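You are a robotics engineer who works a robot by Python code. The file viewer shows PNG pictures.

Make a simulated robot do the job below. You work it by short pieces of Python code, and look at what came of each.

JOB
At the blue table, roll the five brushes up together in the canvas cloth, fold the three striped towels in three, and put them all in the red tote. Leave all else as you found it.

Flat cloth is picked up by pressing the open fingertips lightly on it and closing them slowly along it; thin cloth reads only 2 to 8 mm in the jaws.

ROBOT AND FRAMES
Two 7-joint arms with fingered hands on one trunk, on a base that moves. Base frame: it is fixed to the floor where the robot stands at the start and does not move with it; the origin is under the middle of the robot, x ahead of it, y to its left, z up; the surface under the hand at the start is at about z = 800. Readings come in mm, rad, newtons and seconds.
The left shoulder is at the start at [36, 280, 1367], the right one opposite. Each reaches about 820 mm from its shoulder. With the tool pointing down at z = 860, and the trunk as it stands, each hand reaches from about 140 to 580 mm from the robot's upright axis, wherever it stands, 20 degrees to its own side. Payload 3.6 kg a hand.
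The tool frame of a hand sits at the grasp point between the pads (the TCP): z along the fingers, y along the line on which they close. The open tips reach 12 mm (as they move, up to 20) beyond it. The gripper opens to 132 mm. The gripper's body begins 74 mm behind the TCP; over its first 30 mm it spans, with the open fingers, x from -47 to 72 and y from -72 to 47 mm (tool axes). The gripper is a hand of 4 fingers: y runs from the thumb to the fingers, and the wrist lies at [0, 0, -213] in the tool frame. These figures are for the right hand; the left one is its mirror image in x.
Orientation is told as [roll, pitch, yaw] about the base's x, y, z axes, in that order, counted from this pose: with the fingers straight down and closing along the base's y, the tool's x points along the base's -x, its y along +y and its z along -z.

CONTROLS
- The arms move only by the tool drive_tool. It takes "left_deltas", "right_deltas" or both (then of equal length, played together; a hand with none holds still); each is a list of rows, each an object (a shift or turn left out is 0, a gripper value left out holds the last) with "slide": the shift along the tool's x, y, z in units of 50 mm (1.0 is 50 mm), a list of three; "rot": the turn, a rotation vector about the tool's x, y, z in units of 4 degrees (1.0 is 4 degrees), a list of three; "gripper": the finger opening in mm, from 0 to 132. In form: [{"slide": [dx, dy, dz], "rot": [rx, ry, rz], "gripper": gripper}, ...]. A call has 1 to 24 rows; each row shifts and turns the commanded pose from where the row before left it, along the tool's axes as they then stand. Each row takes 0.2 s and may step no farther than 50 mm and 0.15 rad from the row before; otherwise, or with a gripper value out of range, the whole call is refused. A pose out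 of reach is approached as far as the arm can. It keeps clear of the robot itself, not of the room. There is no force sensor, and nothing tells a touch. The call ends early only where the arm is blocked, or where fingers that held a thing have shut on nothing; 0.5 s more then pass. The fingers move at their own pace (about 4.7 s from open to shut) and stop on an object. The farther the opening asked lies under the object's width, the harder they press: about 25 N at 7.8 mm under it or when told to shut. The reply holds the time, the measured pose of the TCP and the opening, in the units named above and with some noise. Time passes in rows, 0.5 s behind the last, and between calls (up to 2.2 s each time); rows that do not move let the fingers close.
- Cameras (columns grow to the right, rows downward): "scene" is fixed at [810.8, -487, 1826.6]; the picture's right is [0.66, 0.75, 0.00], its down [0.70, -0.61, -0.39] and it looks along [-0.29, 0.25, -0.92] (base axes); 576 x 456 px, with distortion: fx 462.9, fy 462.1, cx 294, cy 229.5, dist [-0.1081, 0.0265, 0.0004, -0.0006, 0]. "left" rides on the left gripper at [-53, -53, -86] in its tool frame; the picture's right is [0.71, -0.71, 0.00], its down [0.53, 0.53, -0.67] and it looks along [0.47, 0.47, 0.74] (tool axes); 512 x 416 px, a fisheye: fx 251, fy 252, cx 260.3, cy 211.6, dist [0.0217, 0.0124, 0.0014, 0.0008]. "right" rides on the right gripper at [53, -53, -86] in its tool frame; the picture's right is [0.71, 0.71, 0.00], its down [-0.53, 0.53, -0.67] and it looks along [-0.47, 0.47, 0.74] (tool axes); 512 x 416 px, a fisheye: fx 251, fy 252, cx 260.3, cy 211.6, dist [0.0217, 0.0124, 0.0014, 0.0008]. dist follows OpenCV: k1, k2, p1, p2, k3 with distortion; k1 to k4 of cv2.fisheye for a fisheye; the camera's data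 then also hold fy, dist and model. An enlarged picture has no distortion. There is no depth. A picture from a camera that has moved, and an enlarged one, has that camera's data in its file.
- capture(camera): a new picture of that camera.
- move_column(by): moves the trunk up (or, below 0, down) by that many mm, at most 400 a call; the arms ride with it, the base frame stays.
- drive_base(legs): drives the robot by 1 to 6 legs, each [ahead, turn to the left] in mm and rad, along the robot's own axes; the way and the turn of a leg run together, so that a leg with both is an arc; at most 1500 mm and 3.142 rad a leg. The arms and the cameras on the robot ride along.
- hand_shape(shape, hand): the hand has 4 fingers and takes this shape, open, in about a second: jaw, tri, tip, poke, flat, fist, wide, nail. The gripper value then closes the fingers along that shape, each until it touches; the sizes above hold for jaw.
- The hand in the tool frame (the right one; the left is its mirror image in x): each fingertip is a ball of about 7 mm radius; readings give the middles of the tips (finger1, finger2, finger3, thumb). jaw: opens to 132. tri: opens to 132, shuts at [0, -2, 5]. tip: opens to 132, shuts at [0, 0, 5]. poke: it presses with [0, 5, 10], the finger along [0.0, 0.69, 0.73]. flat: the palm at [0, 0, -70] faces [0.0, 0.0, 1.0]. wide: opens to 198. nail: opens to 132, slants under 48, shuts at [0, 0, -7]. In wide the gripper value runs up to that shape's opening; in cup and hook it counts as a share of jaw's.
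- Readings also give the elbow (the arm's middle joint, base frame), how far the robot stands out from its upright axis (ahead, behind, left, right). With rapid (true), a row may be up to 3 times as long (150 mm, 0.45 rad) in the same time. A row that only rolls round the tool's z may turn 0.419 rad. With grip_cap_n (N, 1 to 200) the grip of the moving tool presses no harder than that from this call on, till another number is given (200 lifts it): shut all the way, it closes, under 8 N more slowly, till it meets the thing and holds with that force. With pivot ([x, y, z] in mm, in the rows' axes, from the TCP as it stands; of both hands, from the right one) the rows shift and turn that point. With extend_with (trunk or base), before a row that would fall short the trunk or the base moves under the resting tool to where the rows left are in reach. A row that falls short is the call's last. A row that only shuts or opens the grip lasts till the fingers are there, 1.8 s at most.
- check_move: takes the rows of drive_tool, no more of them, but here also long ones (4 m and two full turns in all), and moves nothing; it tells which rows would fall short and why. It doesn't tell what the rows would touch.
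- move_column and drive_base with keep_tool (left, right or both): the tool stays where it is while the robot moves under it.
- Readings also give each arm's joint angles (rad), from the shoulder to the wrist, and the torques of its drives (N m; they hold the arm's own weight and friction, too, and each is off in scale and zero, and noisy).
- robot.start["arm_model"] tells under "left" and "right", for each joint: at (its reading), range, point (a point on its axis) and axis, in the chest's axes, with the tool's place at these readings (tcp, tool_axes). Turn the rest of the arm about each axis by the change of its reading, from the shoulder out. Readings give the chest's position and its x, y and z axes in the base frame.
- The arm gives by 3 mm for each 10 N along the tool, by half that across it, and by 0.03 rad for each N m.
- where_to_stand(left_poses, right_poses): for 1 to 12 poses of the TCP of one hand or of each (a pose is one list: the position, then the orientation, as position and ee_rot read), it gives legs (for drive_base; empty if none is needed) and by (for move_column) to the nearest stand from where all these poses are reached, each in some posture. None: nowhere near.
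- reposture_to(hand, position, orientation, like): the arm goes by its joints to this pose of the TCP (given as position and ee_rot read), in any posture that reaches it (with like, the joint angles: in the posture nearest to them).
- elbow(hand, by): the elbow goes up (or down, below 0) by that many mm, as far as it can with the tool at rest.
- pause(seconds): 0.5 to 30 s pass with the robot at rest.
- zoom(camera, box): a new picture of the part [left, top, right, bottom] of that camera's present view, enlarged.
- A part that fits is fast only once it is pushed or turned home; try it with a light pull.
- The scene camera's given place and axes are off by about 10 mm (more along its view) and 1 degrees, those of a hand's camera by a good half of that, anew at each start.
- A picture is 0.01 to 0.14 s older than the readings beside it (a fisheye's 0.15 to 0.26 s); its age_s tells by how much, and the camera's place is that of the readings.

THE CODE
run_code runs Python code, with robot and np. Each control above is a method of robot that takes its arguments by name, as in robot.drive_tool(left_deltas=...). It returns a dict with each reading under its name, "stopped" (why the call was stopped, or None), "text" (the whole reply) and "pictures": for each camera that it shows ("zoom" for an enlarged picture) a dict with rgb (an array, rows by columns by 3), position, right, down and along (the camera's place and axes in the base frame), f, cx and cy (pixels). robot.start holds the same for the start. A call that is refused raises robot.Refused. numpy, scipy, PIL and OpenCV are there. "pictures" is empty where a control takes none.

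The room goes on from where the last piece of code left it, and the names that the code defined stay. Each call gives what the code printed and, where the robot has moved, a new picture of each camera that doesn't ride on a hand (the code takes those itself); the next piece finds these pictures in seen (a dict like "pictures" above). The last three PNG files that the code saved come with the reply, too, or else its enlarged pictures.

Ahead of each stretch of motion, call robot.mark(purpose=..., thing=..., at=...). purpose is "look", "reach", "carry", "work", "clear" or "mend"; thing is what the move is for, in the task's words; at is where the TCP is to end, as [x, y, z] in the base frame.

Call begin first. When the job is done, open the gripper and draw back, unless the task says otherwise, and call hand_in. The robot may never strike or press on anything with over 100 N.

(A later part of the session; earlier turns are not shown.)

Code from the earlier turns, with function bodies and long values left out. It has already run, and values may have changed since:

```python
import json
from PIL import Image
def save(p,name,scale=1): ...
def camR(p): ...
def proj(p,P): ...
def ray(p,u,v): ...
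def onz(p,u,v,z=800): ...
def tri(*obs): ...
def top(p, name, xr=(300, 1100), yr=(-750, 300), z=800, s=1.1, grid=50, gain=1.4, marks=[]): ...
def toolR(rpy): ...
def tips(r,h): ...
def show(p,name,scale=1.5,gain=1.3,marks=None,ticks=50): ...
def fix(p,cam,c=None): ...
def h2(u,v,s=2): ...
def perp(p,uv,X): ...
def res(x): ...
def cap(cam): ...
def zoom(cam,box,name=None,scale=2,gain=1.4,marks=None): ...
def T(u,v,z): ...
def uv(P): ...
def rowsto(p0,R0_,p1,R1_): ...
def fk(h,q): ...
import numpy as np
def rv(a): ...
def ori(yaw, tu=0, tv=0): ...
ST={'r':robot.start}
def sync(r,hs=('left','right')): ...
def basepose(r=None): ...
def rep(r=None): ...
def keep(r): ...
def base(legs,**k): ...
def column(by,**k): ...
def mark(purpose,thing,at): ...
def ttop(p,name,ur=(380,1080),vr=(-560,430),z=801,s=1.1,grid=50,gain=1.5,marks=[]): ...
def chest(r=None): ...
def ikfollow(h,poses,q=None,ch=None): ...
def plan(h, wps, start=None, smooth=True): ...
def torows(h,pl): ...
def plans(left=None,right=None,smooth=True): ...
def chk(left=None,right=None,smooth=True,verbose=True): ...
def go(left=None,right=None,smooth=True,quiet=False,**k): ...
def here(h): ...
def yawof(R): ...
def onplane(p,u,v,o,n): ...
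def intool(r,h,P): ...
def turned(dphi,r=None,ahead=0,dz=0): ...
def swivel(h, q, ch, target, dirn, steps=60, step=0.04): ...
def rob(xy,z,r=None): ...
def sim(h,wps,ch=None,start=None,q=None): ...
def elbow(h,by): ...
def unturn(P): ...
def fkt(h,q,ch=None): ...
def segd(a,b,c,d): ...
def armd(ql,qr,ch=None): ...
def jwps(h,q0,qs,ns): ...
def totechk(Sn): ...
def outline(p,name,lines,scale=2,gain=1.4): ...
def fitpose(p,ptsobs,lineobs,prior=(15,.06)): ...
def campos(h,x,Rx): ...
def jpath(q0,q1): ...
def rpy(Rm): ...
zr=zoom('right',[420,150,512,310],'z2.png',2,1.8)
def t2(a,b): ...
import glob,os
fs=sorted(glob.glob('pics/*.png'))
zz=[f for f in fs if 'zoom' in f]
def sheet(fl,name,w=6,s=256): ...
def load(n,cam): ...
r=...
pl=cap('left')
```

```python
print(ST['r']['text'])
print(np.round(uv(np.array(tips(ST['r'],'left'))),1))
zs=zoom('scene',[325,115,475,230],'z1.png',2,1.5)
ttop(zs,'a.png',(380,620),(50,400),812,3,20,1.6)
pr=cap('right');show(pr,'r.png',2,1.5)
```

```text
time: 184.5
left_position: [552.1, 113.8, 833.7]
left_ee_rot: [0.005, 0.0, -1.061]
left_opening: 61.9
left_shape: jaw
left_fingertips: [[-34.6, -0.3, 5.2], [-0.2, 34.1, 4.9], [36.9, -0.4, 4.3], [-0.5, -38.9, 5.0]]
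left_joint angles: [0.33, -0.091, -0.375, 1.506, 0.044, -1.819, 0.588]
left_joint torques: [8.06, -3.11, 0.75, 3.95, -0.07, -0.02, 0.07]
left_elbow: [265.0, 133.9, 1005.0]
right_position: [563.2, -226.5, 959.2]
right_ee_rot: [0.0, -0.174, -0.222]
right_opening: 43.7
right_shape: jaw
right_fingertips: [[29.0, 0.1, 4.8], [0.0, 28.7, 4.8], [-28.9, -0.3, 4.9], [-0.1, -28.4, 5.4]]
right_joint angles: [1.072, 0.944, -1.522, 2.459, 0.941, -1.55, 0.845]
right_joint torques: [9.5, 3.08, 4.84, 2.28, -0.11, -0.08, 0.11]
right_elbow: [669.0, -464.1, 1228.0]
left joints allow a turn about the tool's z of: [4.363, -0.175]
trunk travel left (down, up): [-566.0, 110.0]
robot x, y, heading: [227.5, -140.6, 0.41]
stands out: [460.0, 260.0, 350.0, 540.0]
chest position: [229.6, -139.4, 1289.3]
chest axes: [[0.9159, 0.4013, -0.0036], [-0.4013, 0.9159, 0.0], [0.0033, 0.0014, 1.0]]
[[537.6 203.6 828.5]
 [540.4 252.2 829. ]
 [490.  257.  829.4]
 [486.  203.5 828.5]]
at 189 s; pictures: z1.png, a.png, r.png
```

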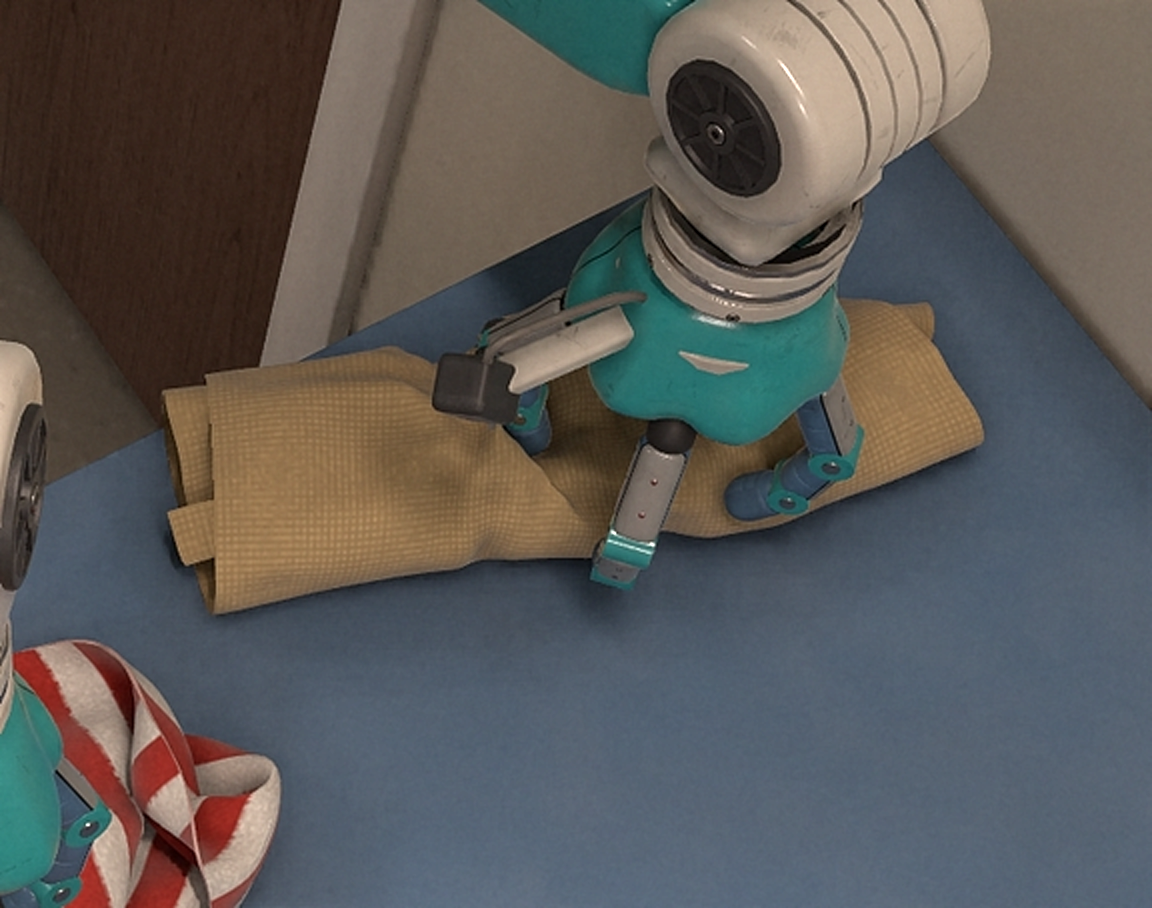

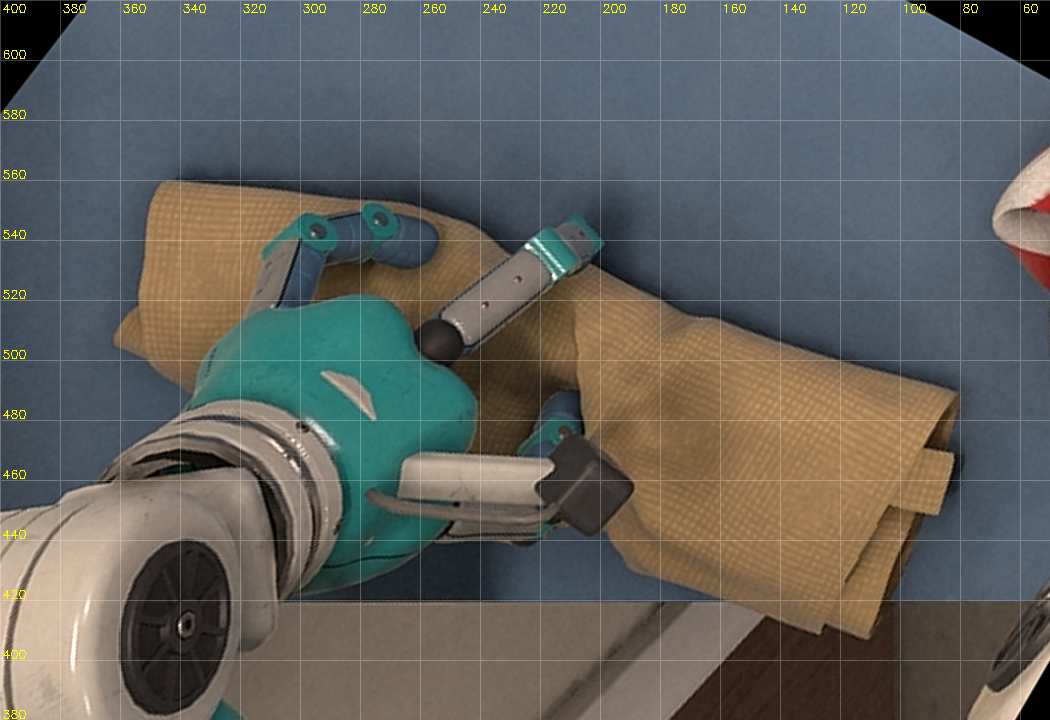

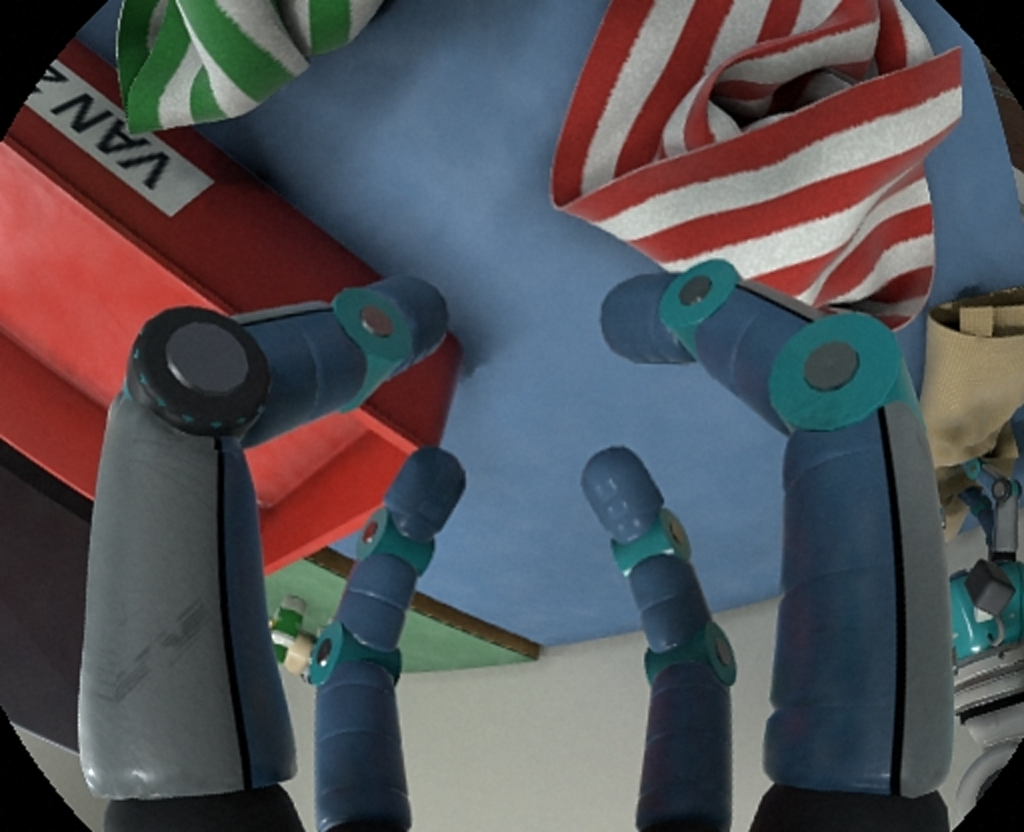

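```python
mark('mend','roll of brushes',(500,222,868))
r=go(left=[((515,229,858),None,3),((503,224,868),ori(-61,0),3),(None,None,1,112)])
pl=cap('left');show(pl,'l.png',2,1.5)
zs=zoom('scene',[325,115,475,230],'z1.png',2,1.5)
ttop(zs,'a.png',(380,620),(50,400),812,3,20,1.6)
```

```text
t 190.9 stopped None base [252.4 -88.5  35.9] chest [ 254.  -87. 1289.] out [460.0, 260.0, 340.0, 540.0]
  left [502.4 224.4 868.7] err [-0.6  0.4  0.7] 0.003 open 109.1 elbow [ 224.  200. 1004.] q [ 0.33 -0.04 -0.42  1.66  0.11 -1.95  0.43]
  right [ 598.9 -100.2  959.2] err [-1.1 -0.2 -0.8] 0.006 open 43.7 elbow [ 753. -310. 1228.] q [ 1.07  0.95 -1.52  2.46  0.94 -1.55  0.84]
at 192 s; pictures: scene, l.png, z1.png, a.png
```

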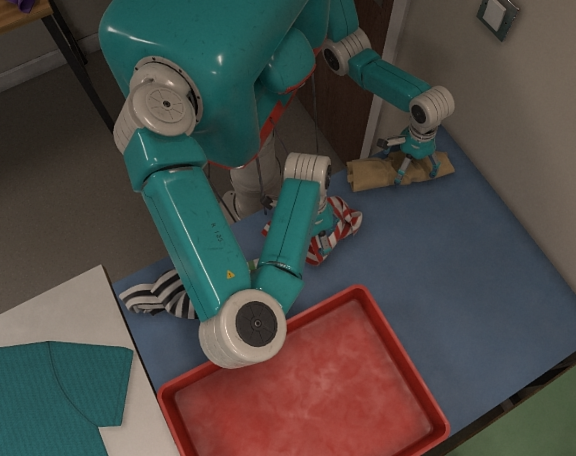

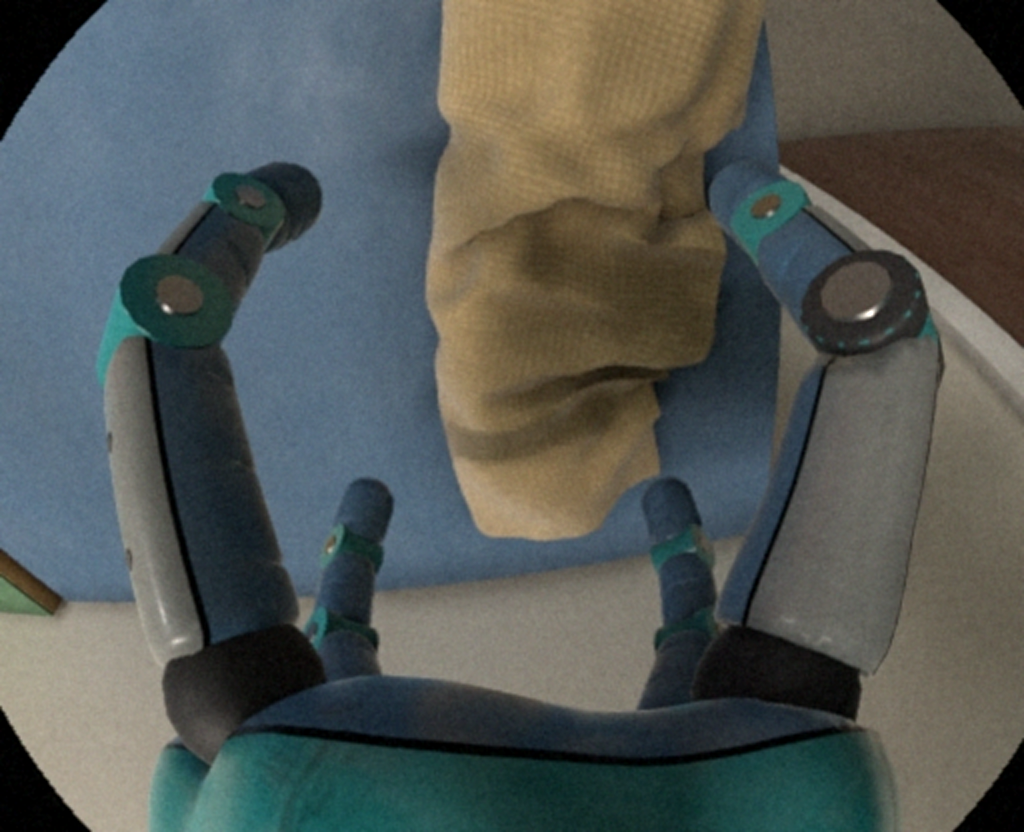

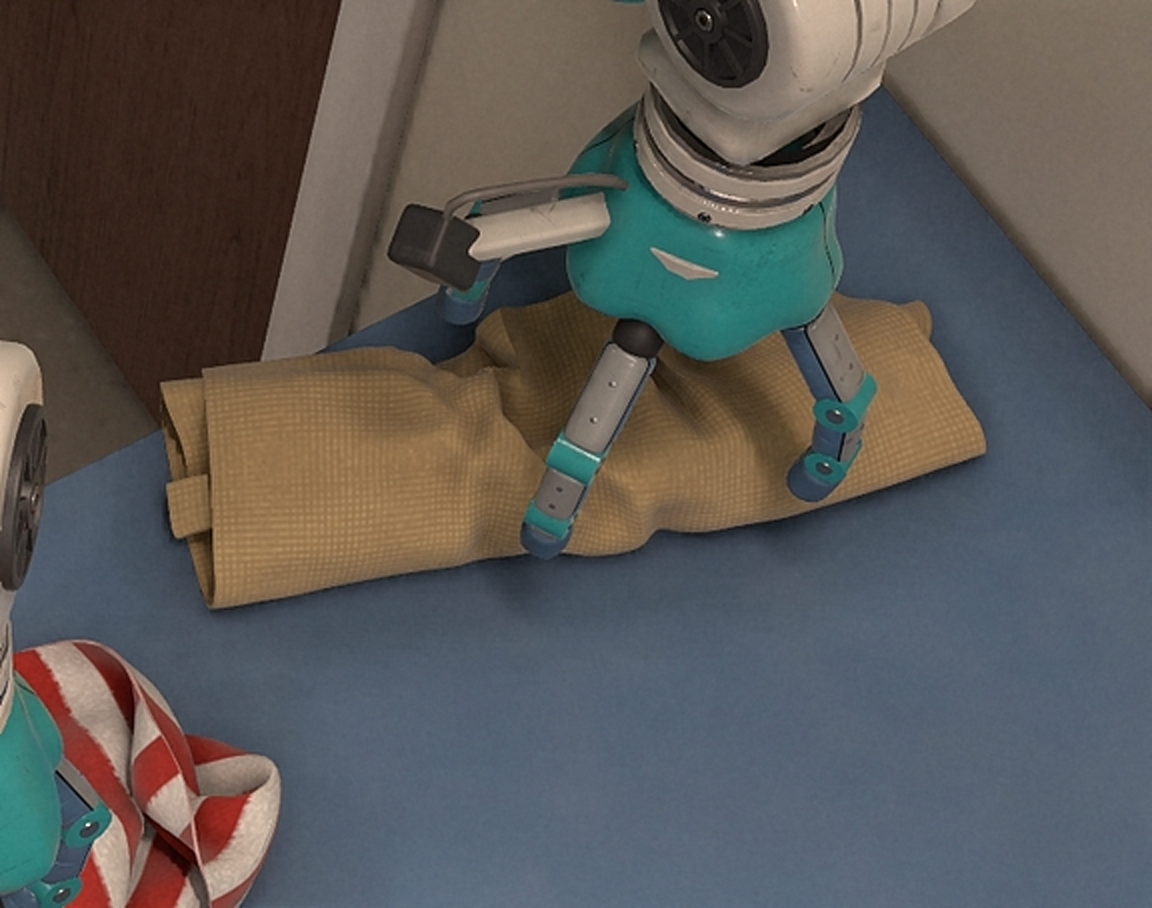

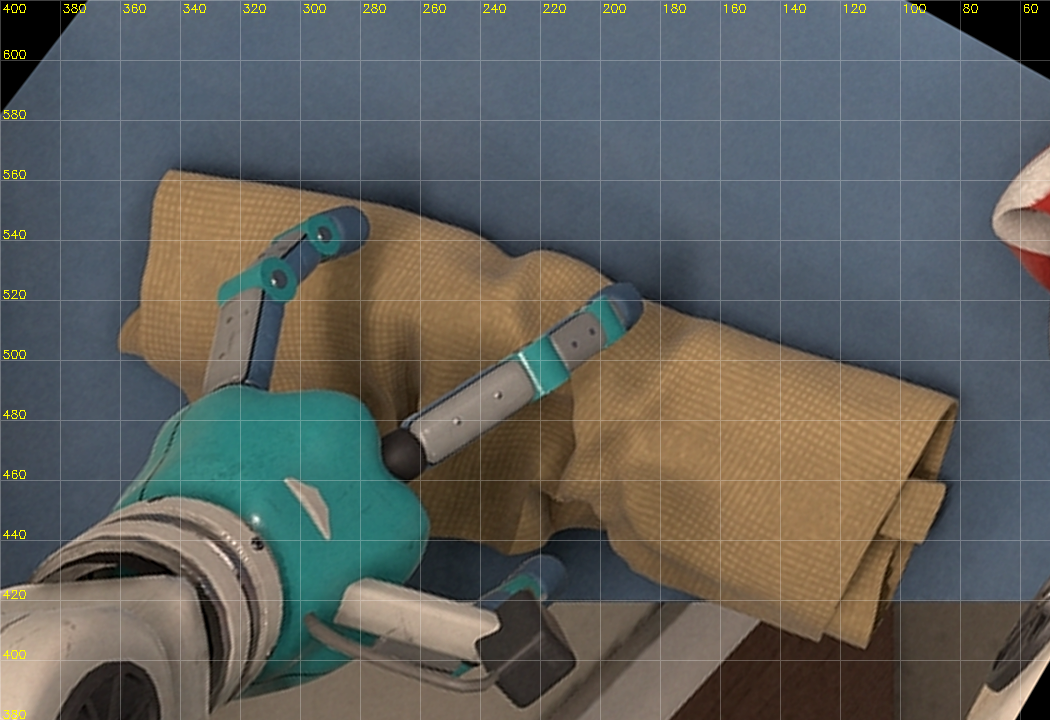

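```python
zr=zoom('right',[452,125,512,185],'b.png',2,2.0)
z2=zoom('scene',[338,152,386,196],'c.png',2,1.8)
zl=zoom('left',[180,0,440,290],'l.png',2,1.8)
```

```text
at 195 s; pictures: b.png, c.png, l.png
```

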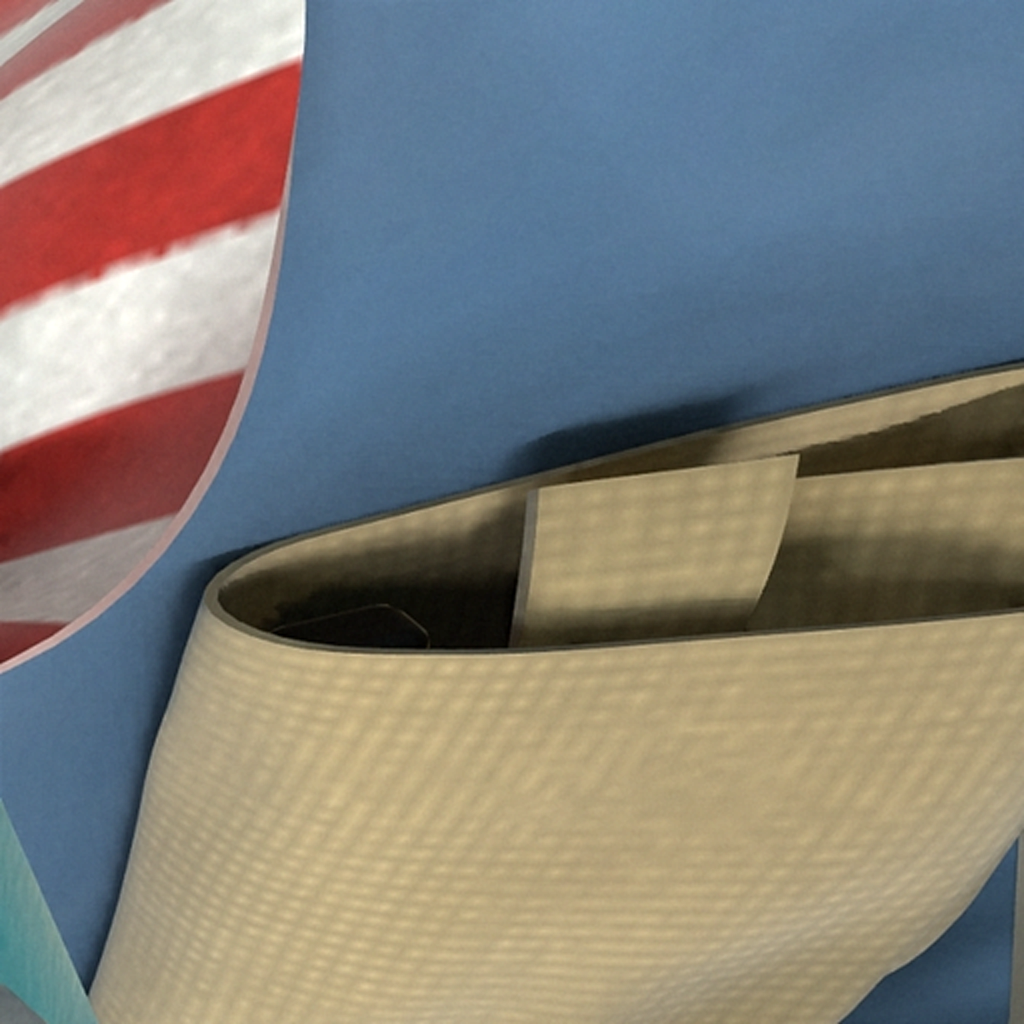

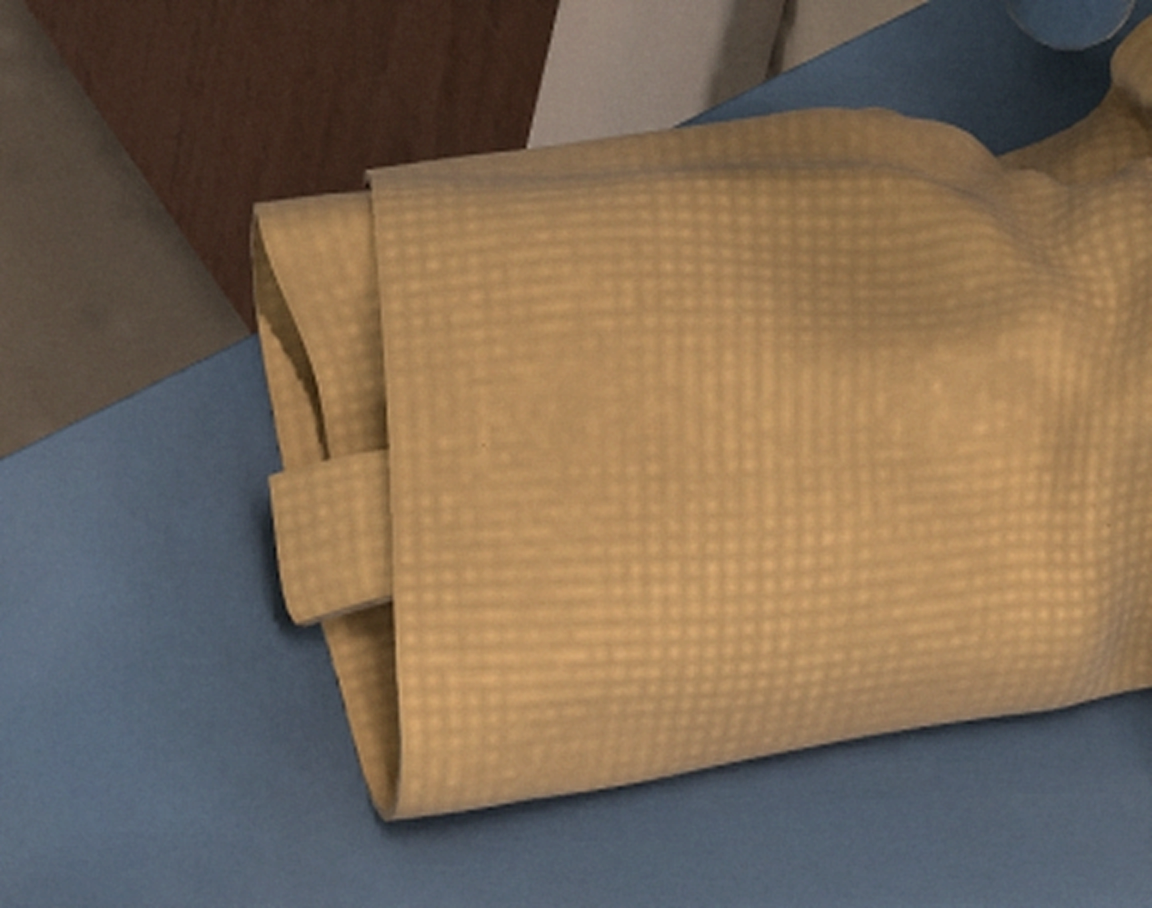

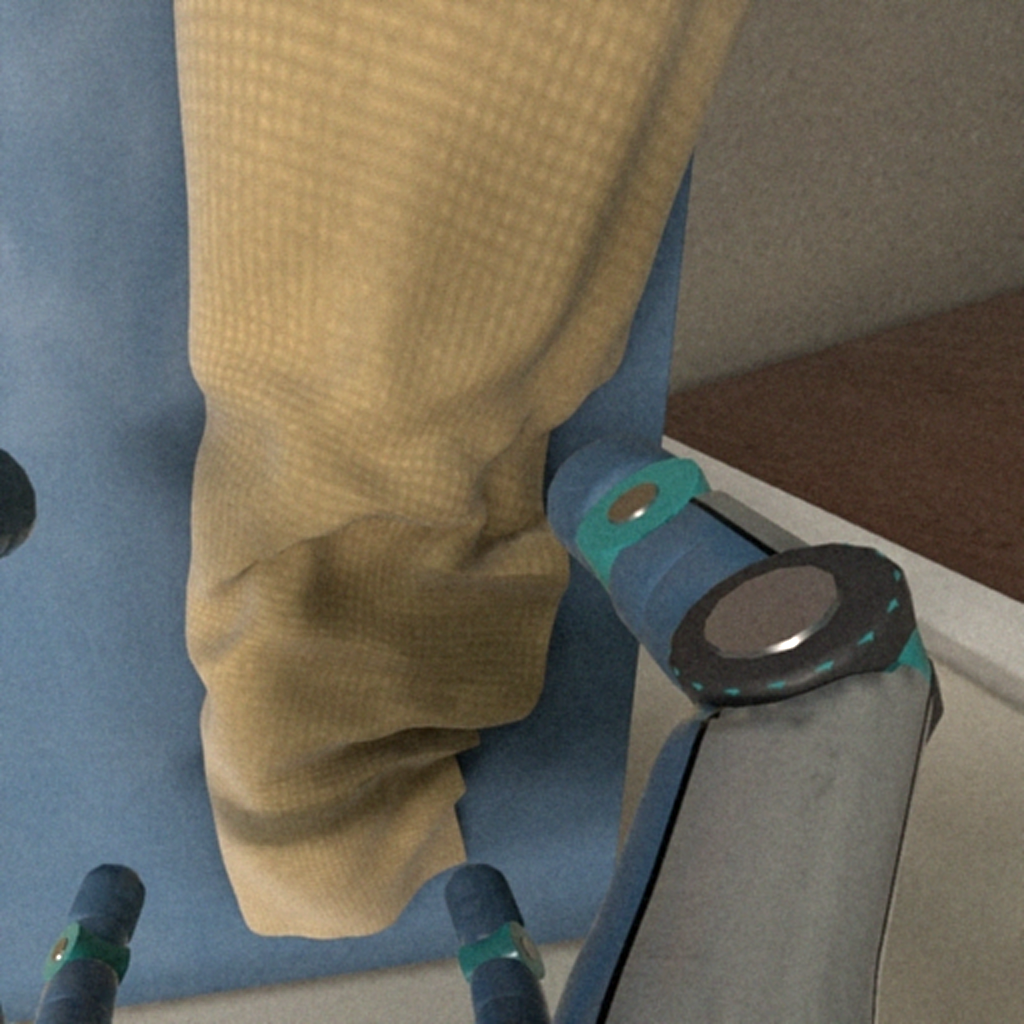

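```python
for z in (808,813,820): print(z,np.round(uv(onz(zr,*h2(385,606),z))),np.round(uv(onz(zr,*h2(290,627),z))))
o=tri((zr,)+tuple(h2(207,600)),(z2,)+tuple(h2(388,820)));print('far fold',np.round(uv(o[0])),o[1])
o=tri((zr,)+tuple(h2(797,455)),(z2,)+tuple(h2(272,476)));print('lip',np.round(uv(o[0])),o[1])
ttop(pl,'a.png',(400,600),(130,380),815,4,10,1.6)
ttop(zs,'b.png',(400,600),(130,380),815,4,10,1.6)
```

```text
808 [471. 100. 808.] [480.  97. 808.]
813 [473.  94. 813.] [481.  91. 813.]
820 [476.  86. 820.] [484.  83. 820.]
far fold [487.  81. 813.] [0.4, 0.4]
lip [441.  92. 817.] [0.7, 0.7]
at 195 s; pictures: a.png, b.png
```

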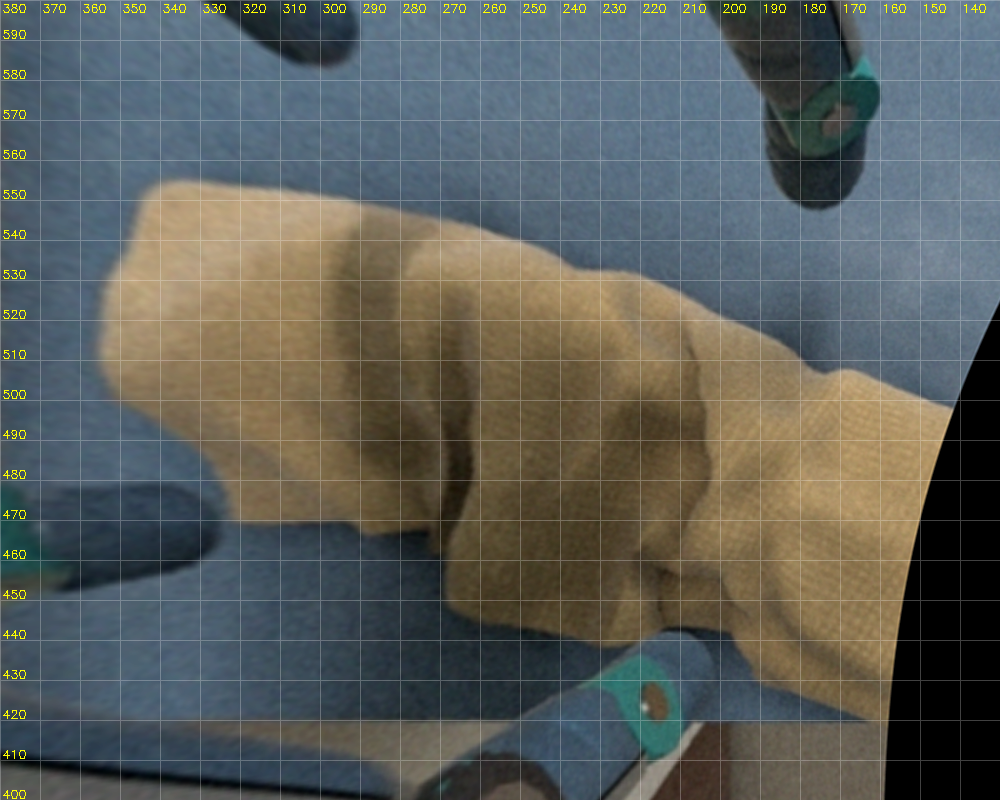

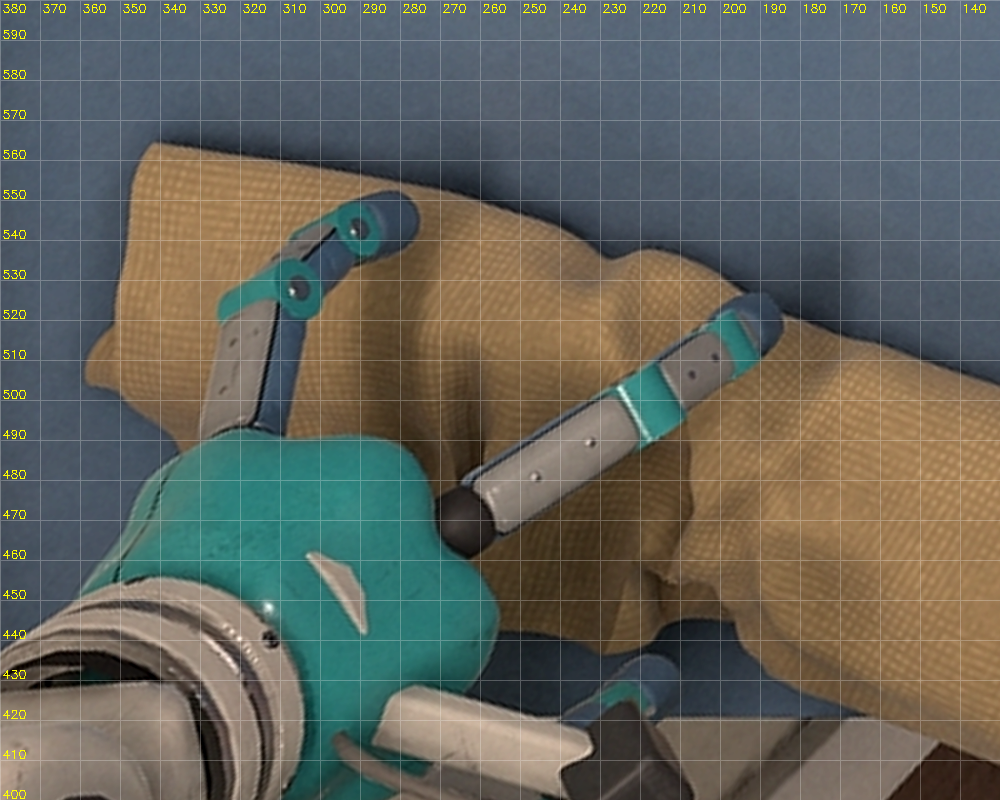

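```python
mark('mend','roll of brushes',(483,204,813))
r=go(left=[((485,214,848),ori(-63,0),3,[122,None,None]),((484,213.5,822),None,3),((484,213.5,813),None,2)])
pl=cap('left');show(pl,'l.png',2,1.5)
zs=zoom('scene',[325,115,475,230],'z1.png',2,1.5)
print(np.round(uv(np.array(tips(r,'left'))),1))
```

```text
t 196.7 stopped None base [252.4 -88.5  35.9] chest [ 254.  -87. 1289.] out [440.0, 260.0, 340.0, 540.0]
  left [484.1 213.9 813.2] err [0.1 0.4 0.2] 0.005 open 120.6 elbow [196. 192. 993.] q [ 0.24 -0.02 -0.48  1.59  0.09 -1.79  0.41]
  right [ 598.9 -100.2  959.2] err [-1.1 -0.2 -0.8] 0.006 open 43.7 elbow [ 753. -310. 1228.] q [ 1.07  0.94 -1.52  2.46  0.94 -1.55  0.84]
[[514.5 153.5 808.1]
 [544.3 244.7 808.6]
 [452.6 274.7 808.2]
 [423.6 182.2 808. ]]
at 198 s; pictures: scene, l.png, z1.png
```

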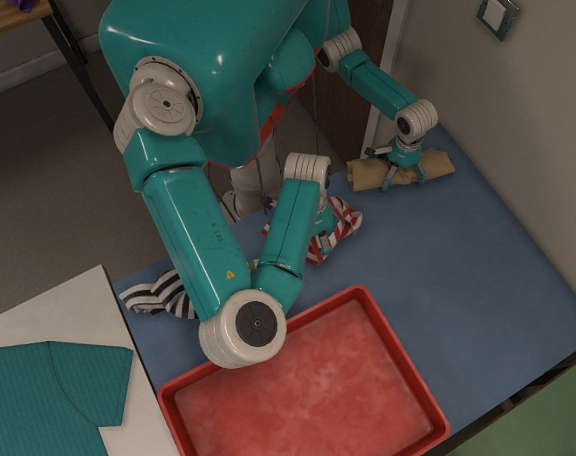

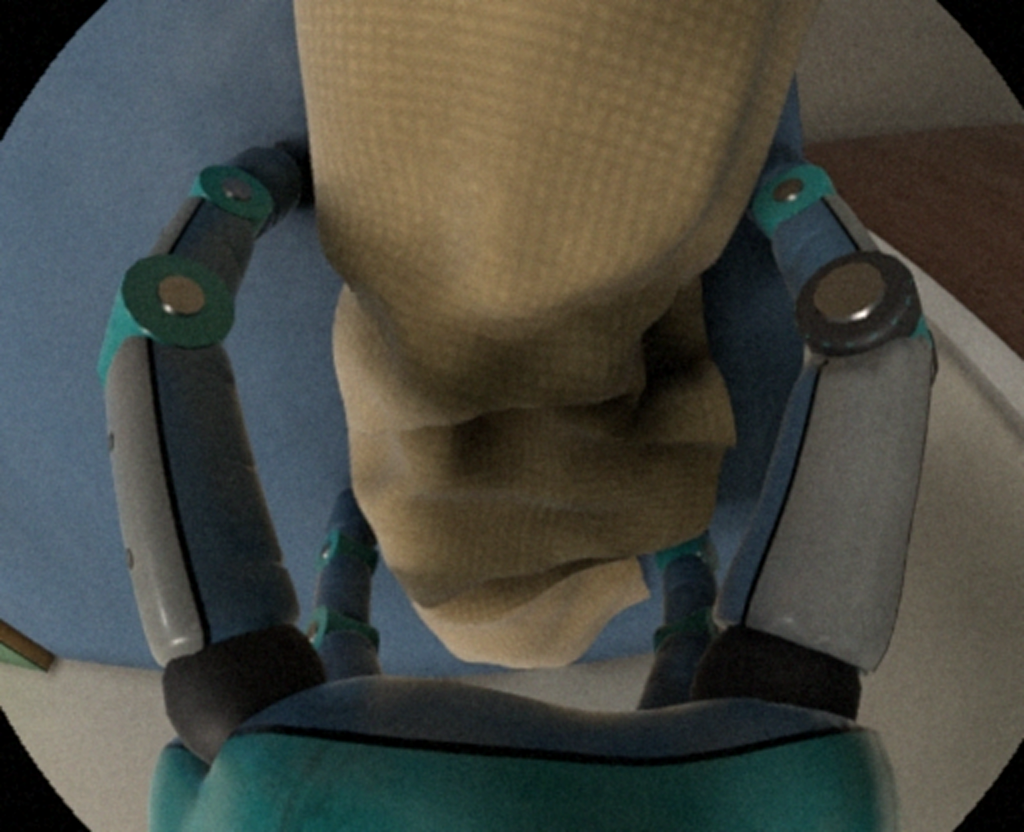

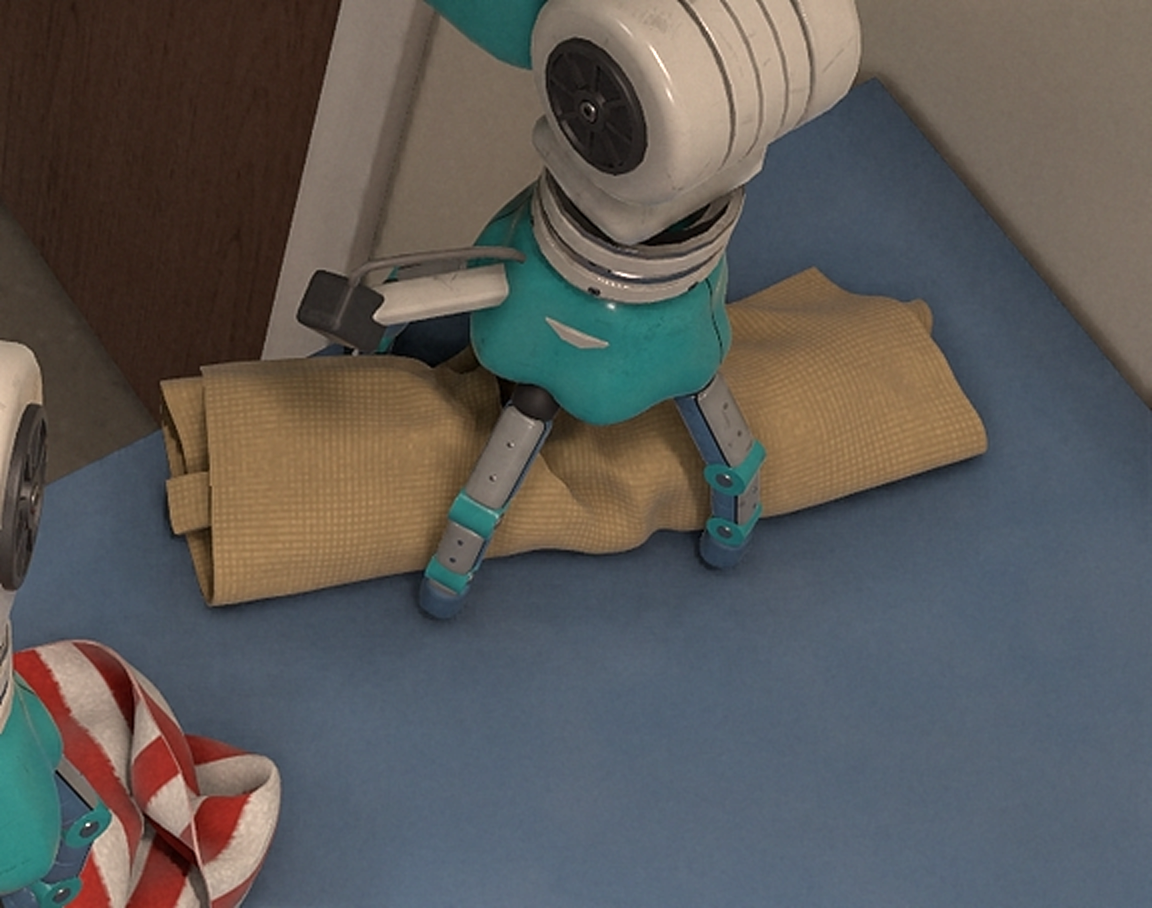

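```python
r=go(left=[((484.5,204,812.3),None,8,[0]+[None]*7),(None,None,3)],grip_cap_n=10)
pl=cap('left');show(pl,'l.png',2,1.5)
zs=zoom('scene',[325,115,475,230],'z1.png',2,1.5)
print(np.round(uv(np.array(tips(r,'left'))),1))
```

```text
t 202.7 stopped None base [252.4 -88.5  35.9] chest [ 254.  -87. 1289.] out [420.0, 260.0, 340.0, 540.0]
  left [484.  204.2 812.9] err [-0.5  0.2  0.6] 0.004 open 70.0 elbow [196. 186. 992.] q [ 0.23 -0.03 -0.5   1.59  0.08 -1.79  0.42]
  right [ 598.8 -100.3  959.2] err [-1.2 -0.3 -0.8] 0.006 open 43.7 elbow [ 753. -310. 1228.] q [ 1.07  0.94 -1.52  2.46  0.94 -1.55  0.84]
[[502.3 169.8 806.4]
 [518.4 221.8 807.8]
 [464.9 241.1 808.6]
 [444.5 184.4 807. ]]
at 204 s; pictures: scene, l.png, z1.png
```

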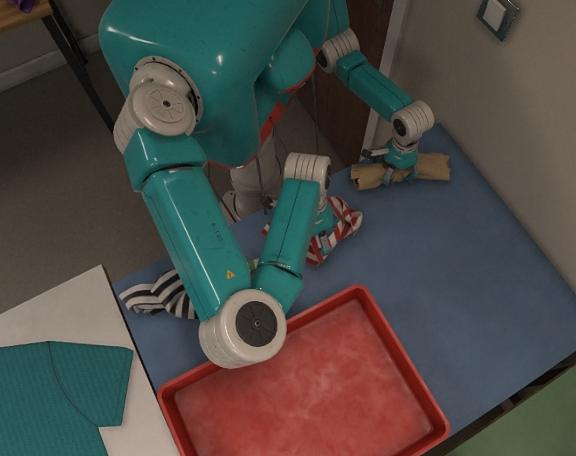

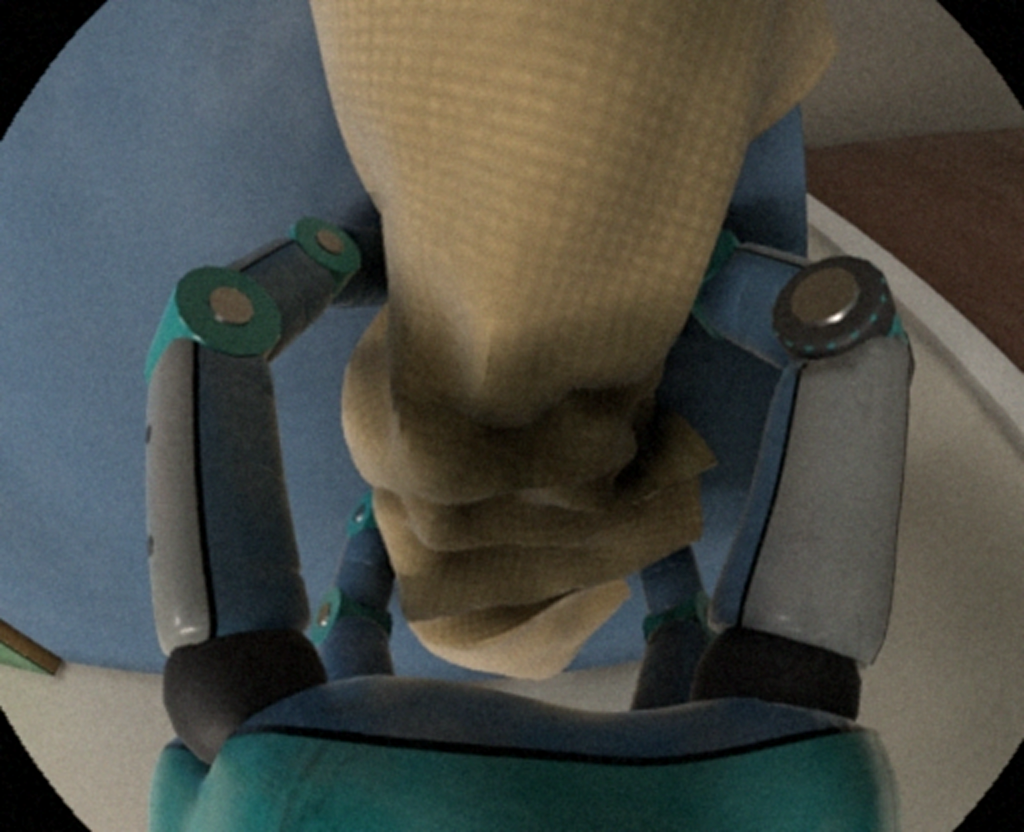

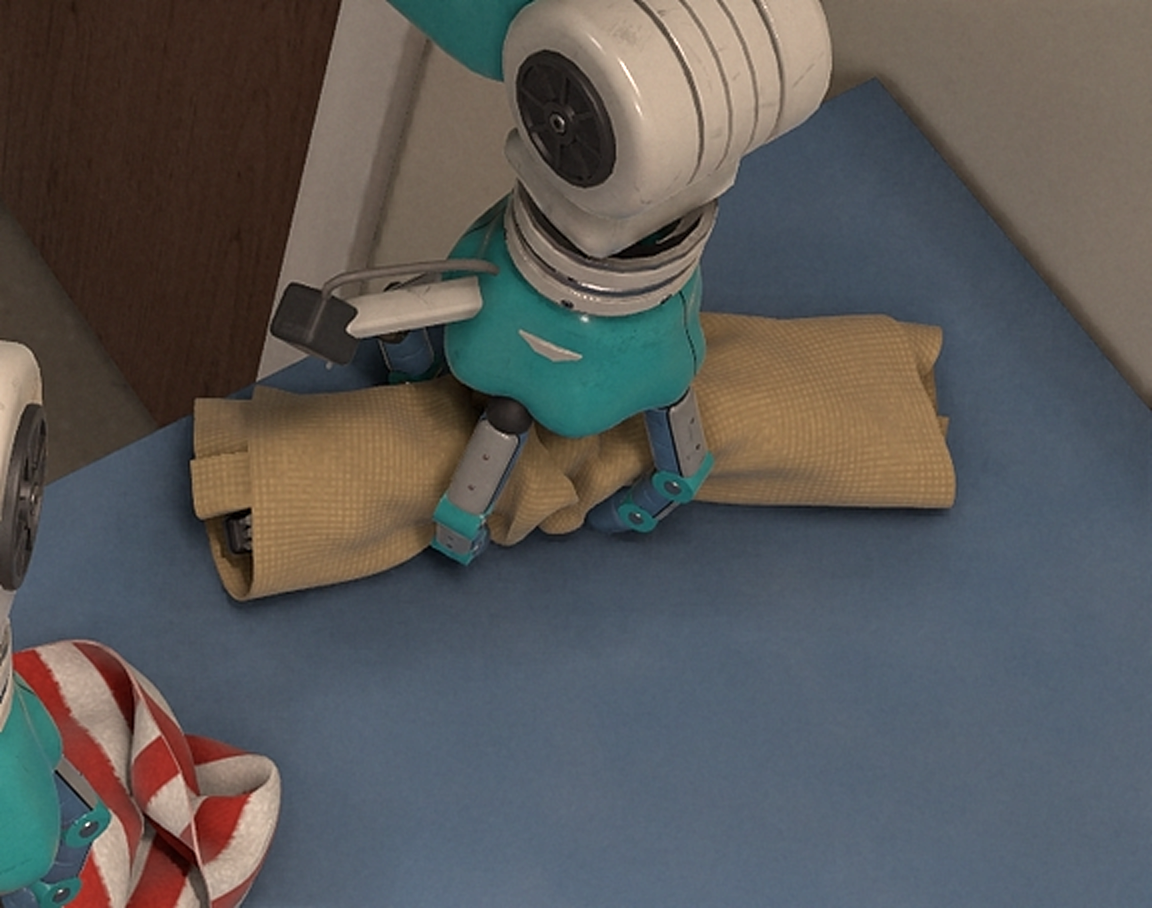

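```python
mark('carry','roll of brushes',(600,225,950))
r=go(left=[((485,204,822),None,3),((496,204,858),ori(-63,2,-3),5),((498,204,862),None,1)])
pl=cap('left');show(pl,'l.png',2,1.5)
zs=zoom('scene',[325,115,475,230],'z1.png',2,1.5)
zr=zoom('right',[430,125,512,260],'b.png',2,2.0)
print(np.round(uv(np.array(tips(r,'left'))),1))
```

```text
t 206.0 stopped None base [252.4 -88.5  35.9] chest [ 254.  -87. 1289.] out [430.0, 260.0, 340.0, 540.0]
  left [498.4 204.2 862.5] err [0.4 0.2 0.5] 0.005 open 34.9 elbow [213. 189. 998.] q [ 0.28 -0.05 -0.44  1.69  0.13 -1.92  0.41]
  right [ 598.9 -100.2  959.2] err [-1.1 -0.2 -0.8] 0.006 open 43.7 elbow [ 753. -310. 1228.] q [ 1.07  0.95 -1.52  2.46  0.94 -1.55  0.84]
[[510.1 180.5 859.1]
 [518.6 214.6 858.3]
 [494.3 212.4 854.8]
 [471.7 190.3 857.4]]
at 208 s; pictures: scene, l.png, z1.png, b.png
```

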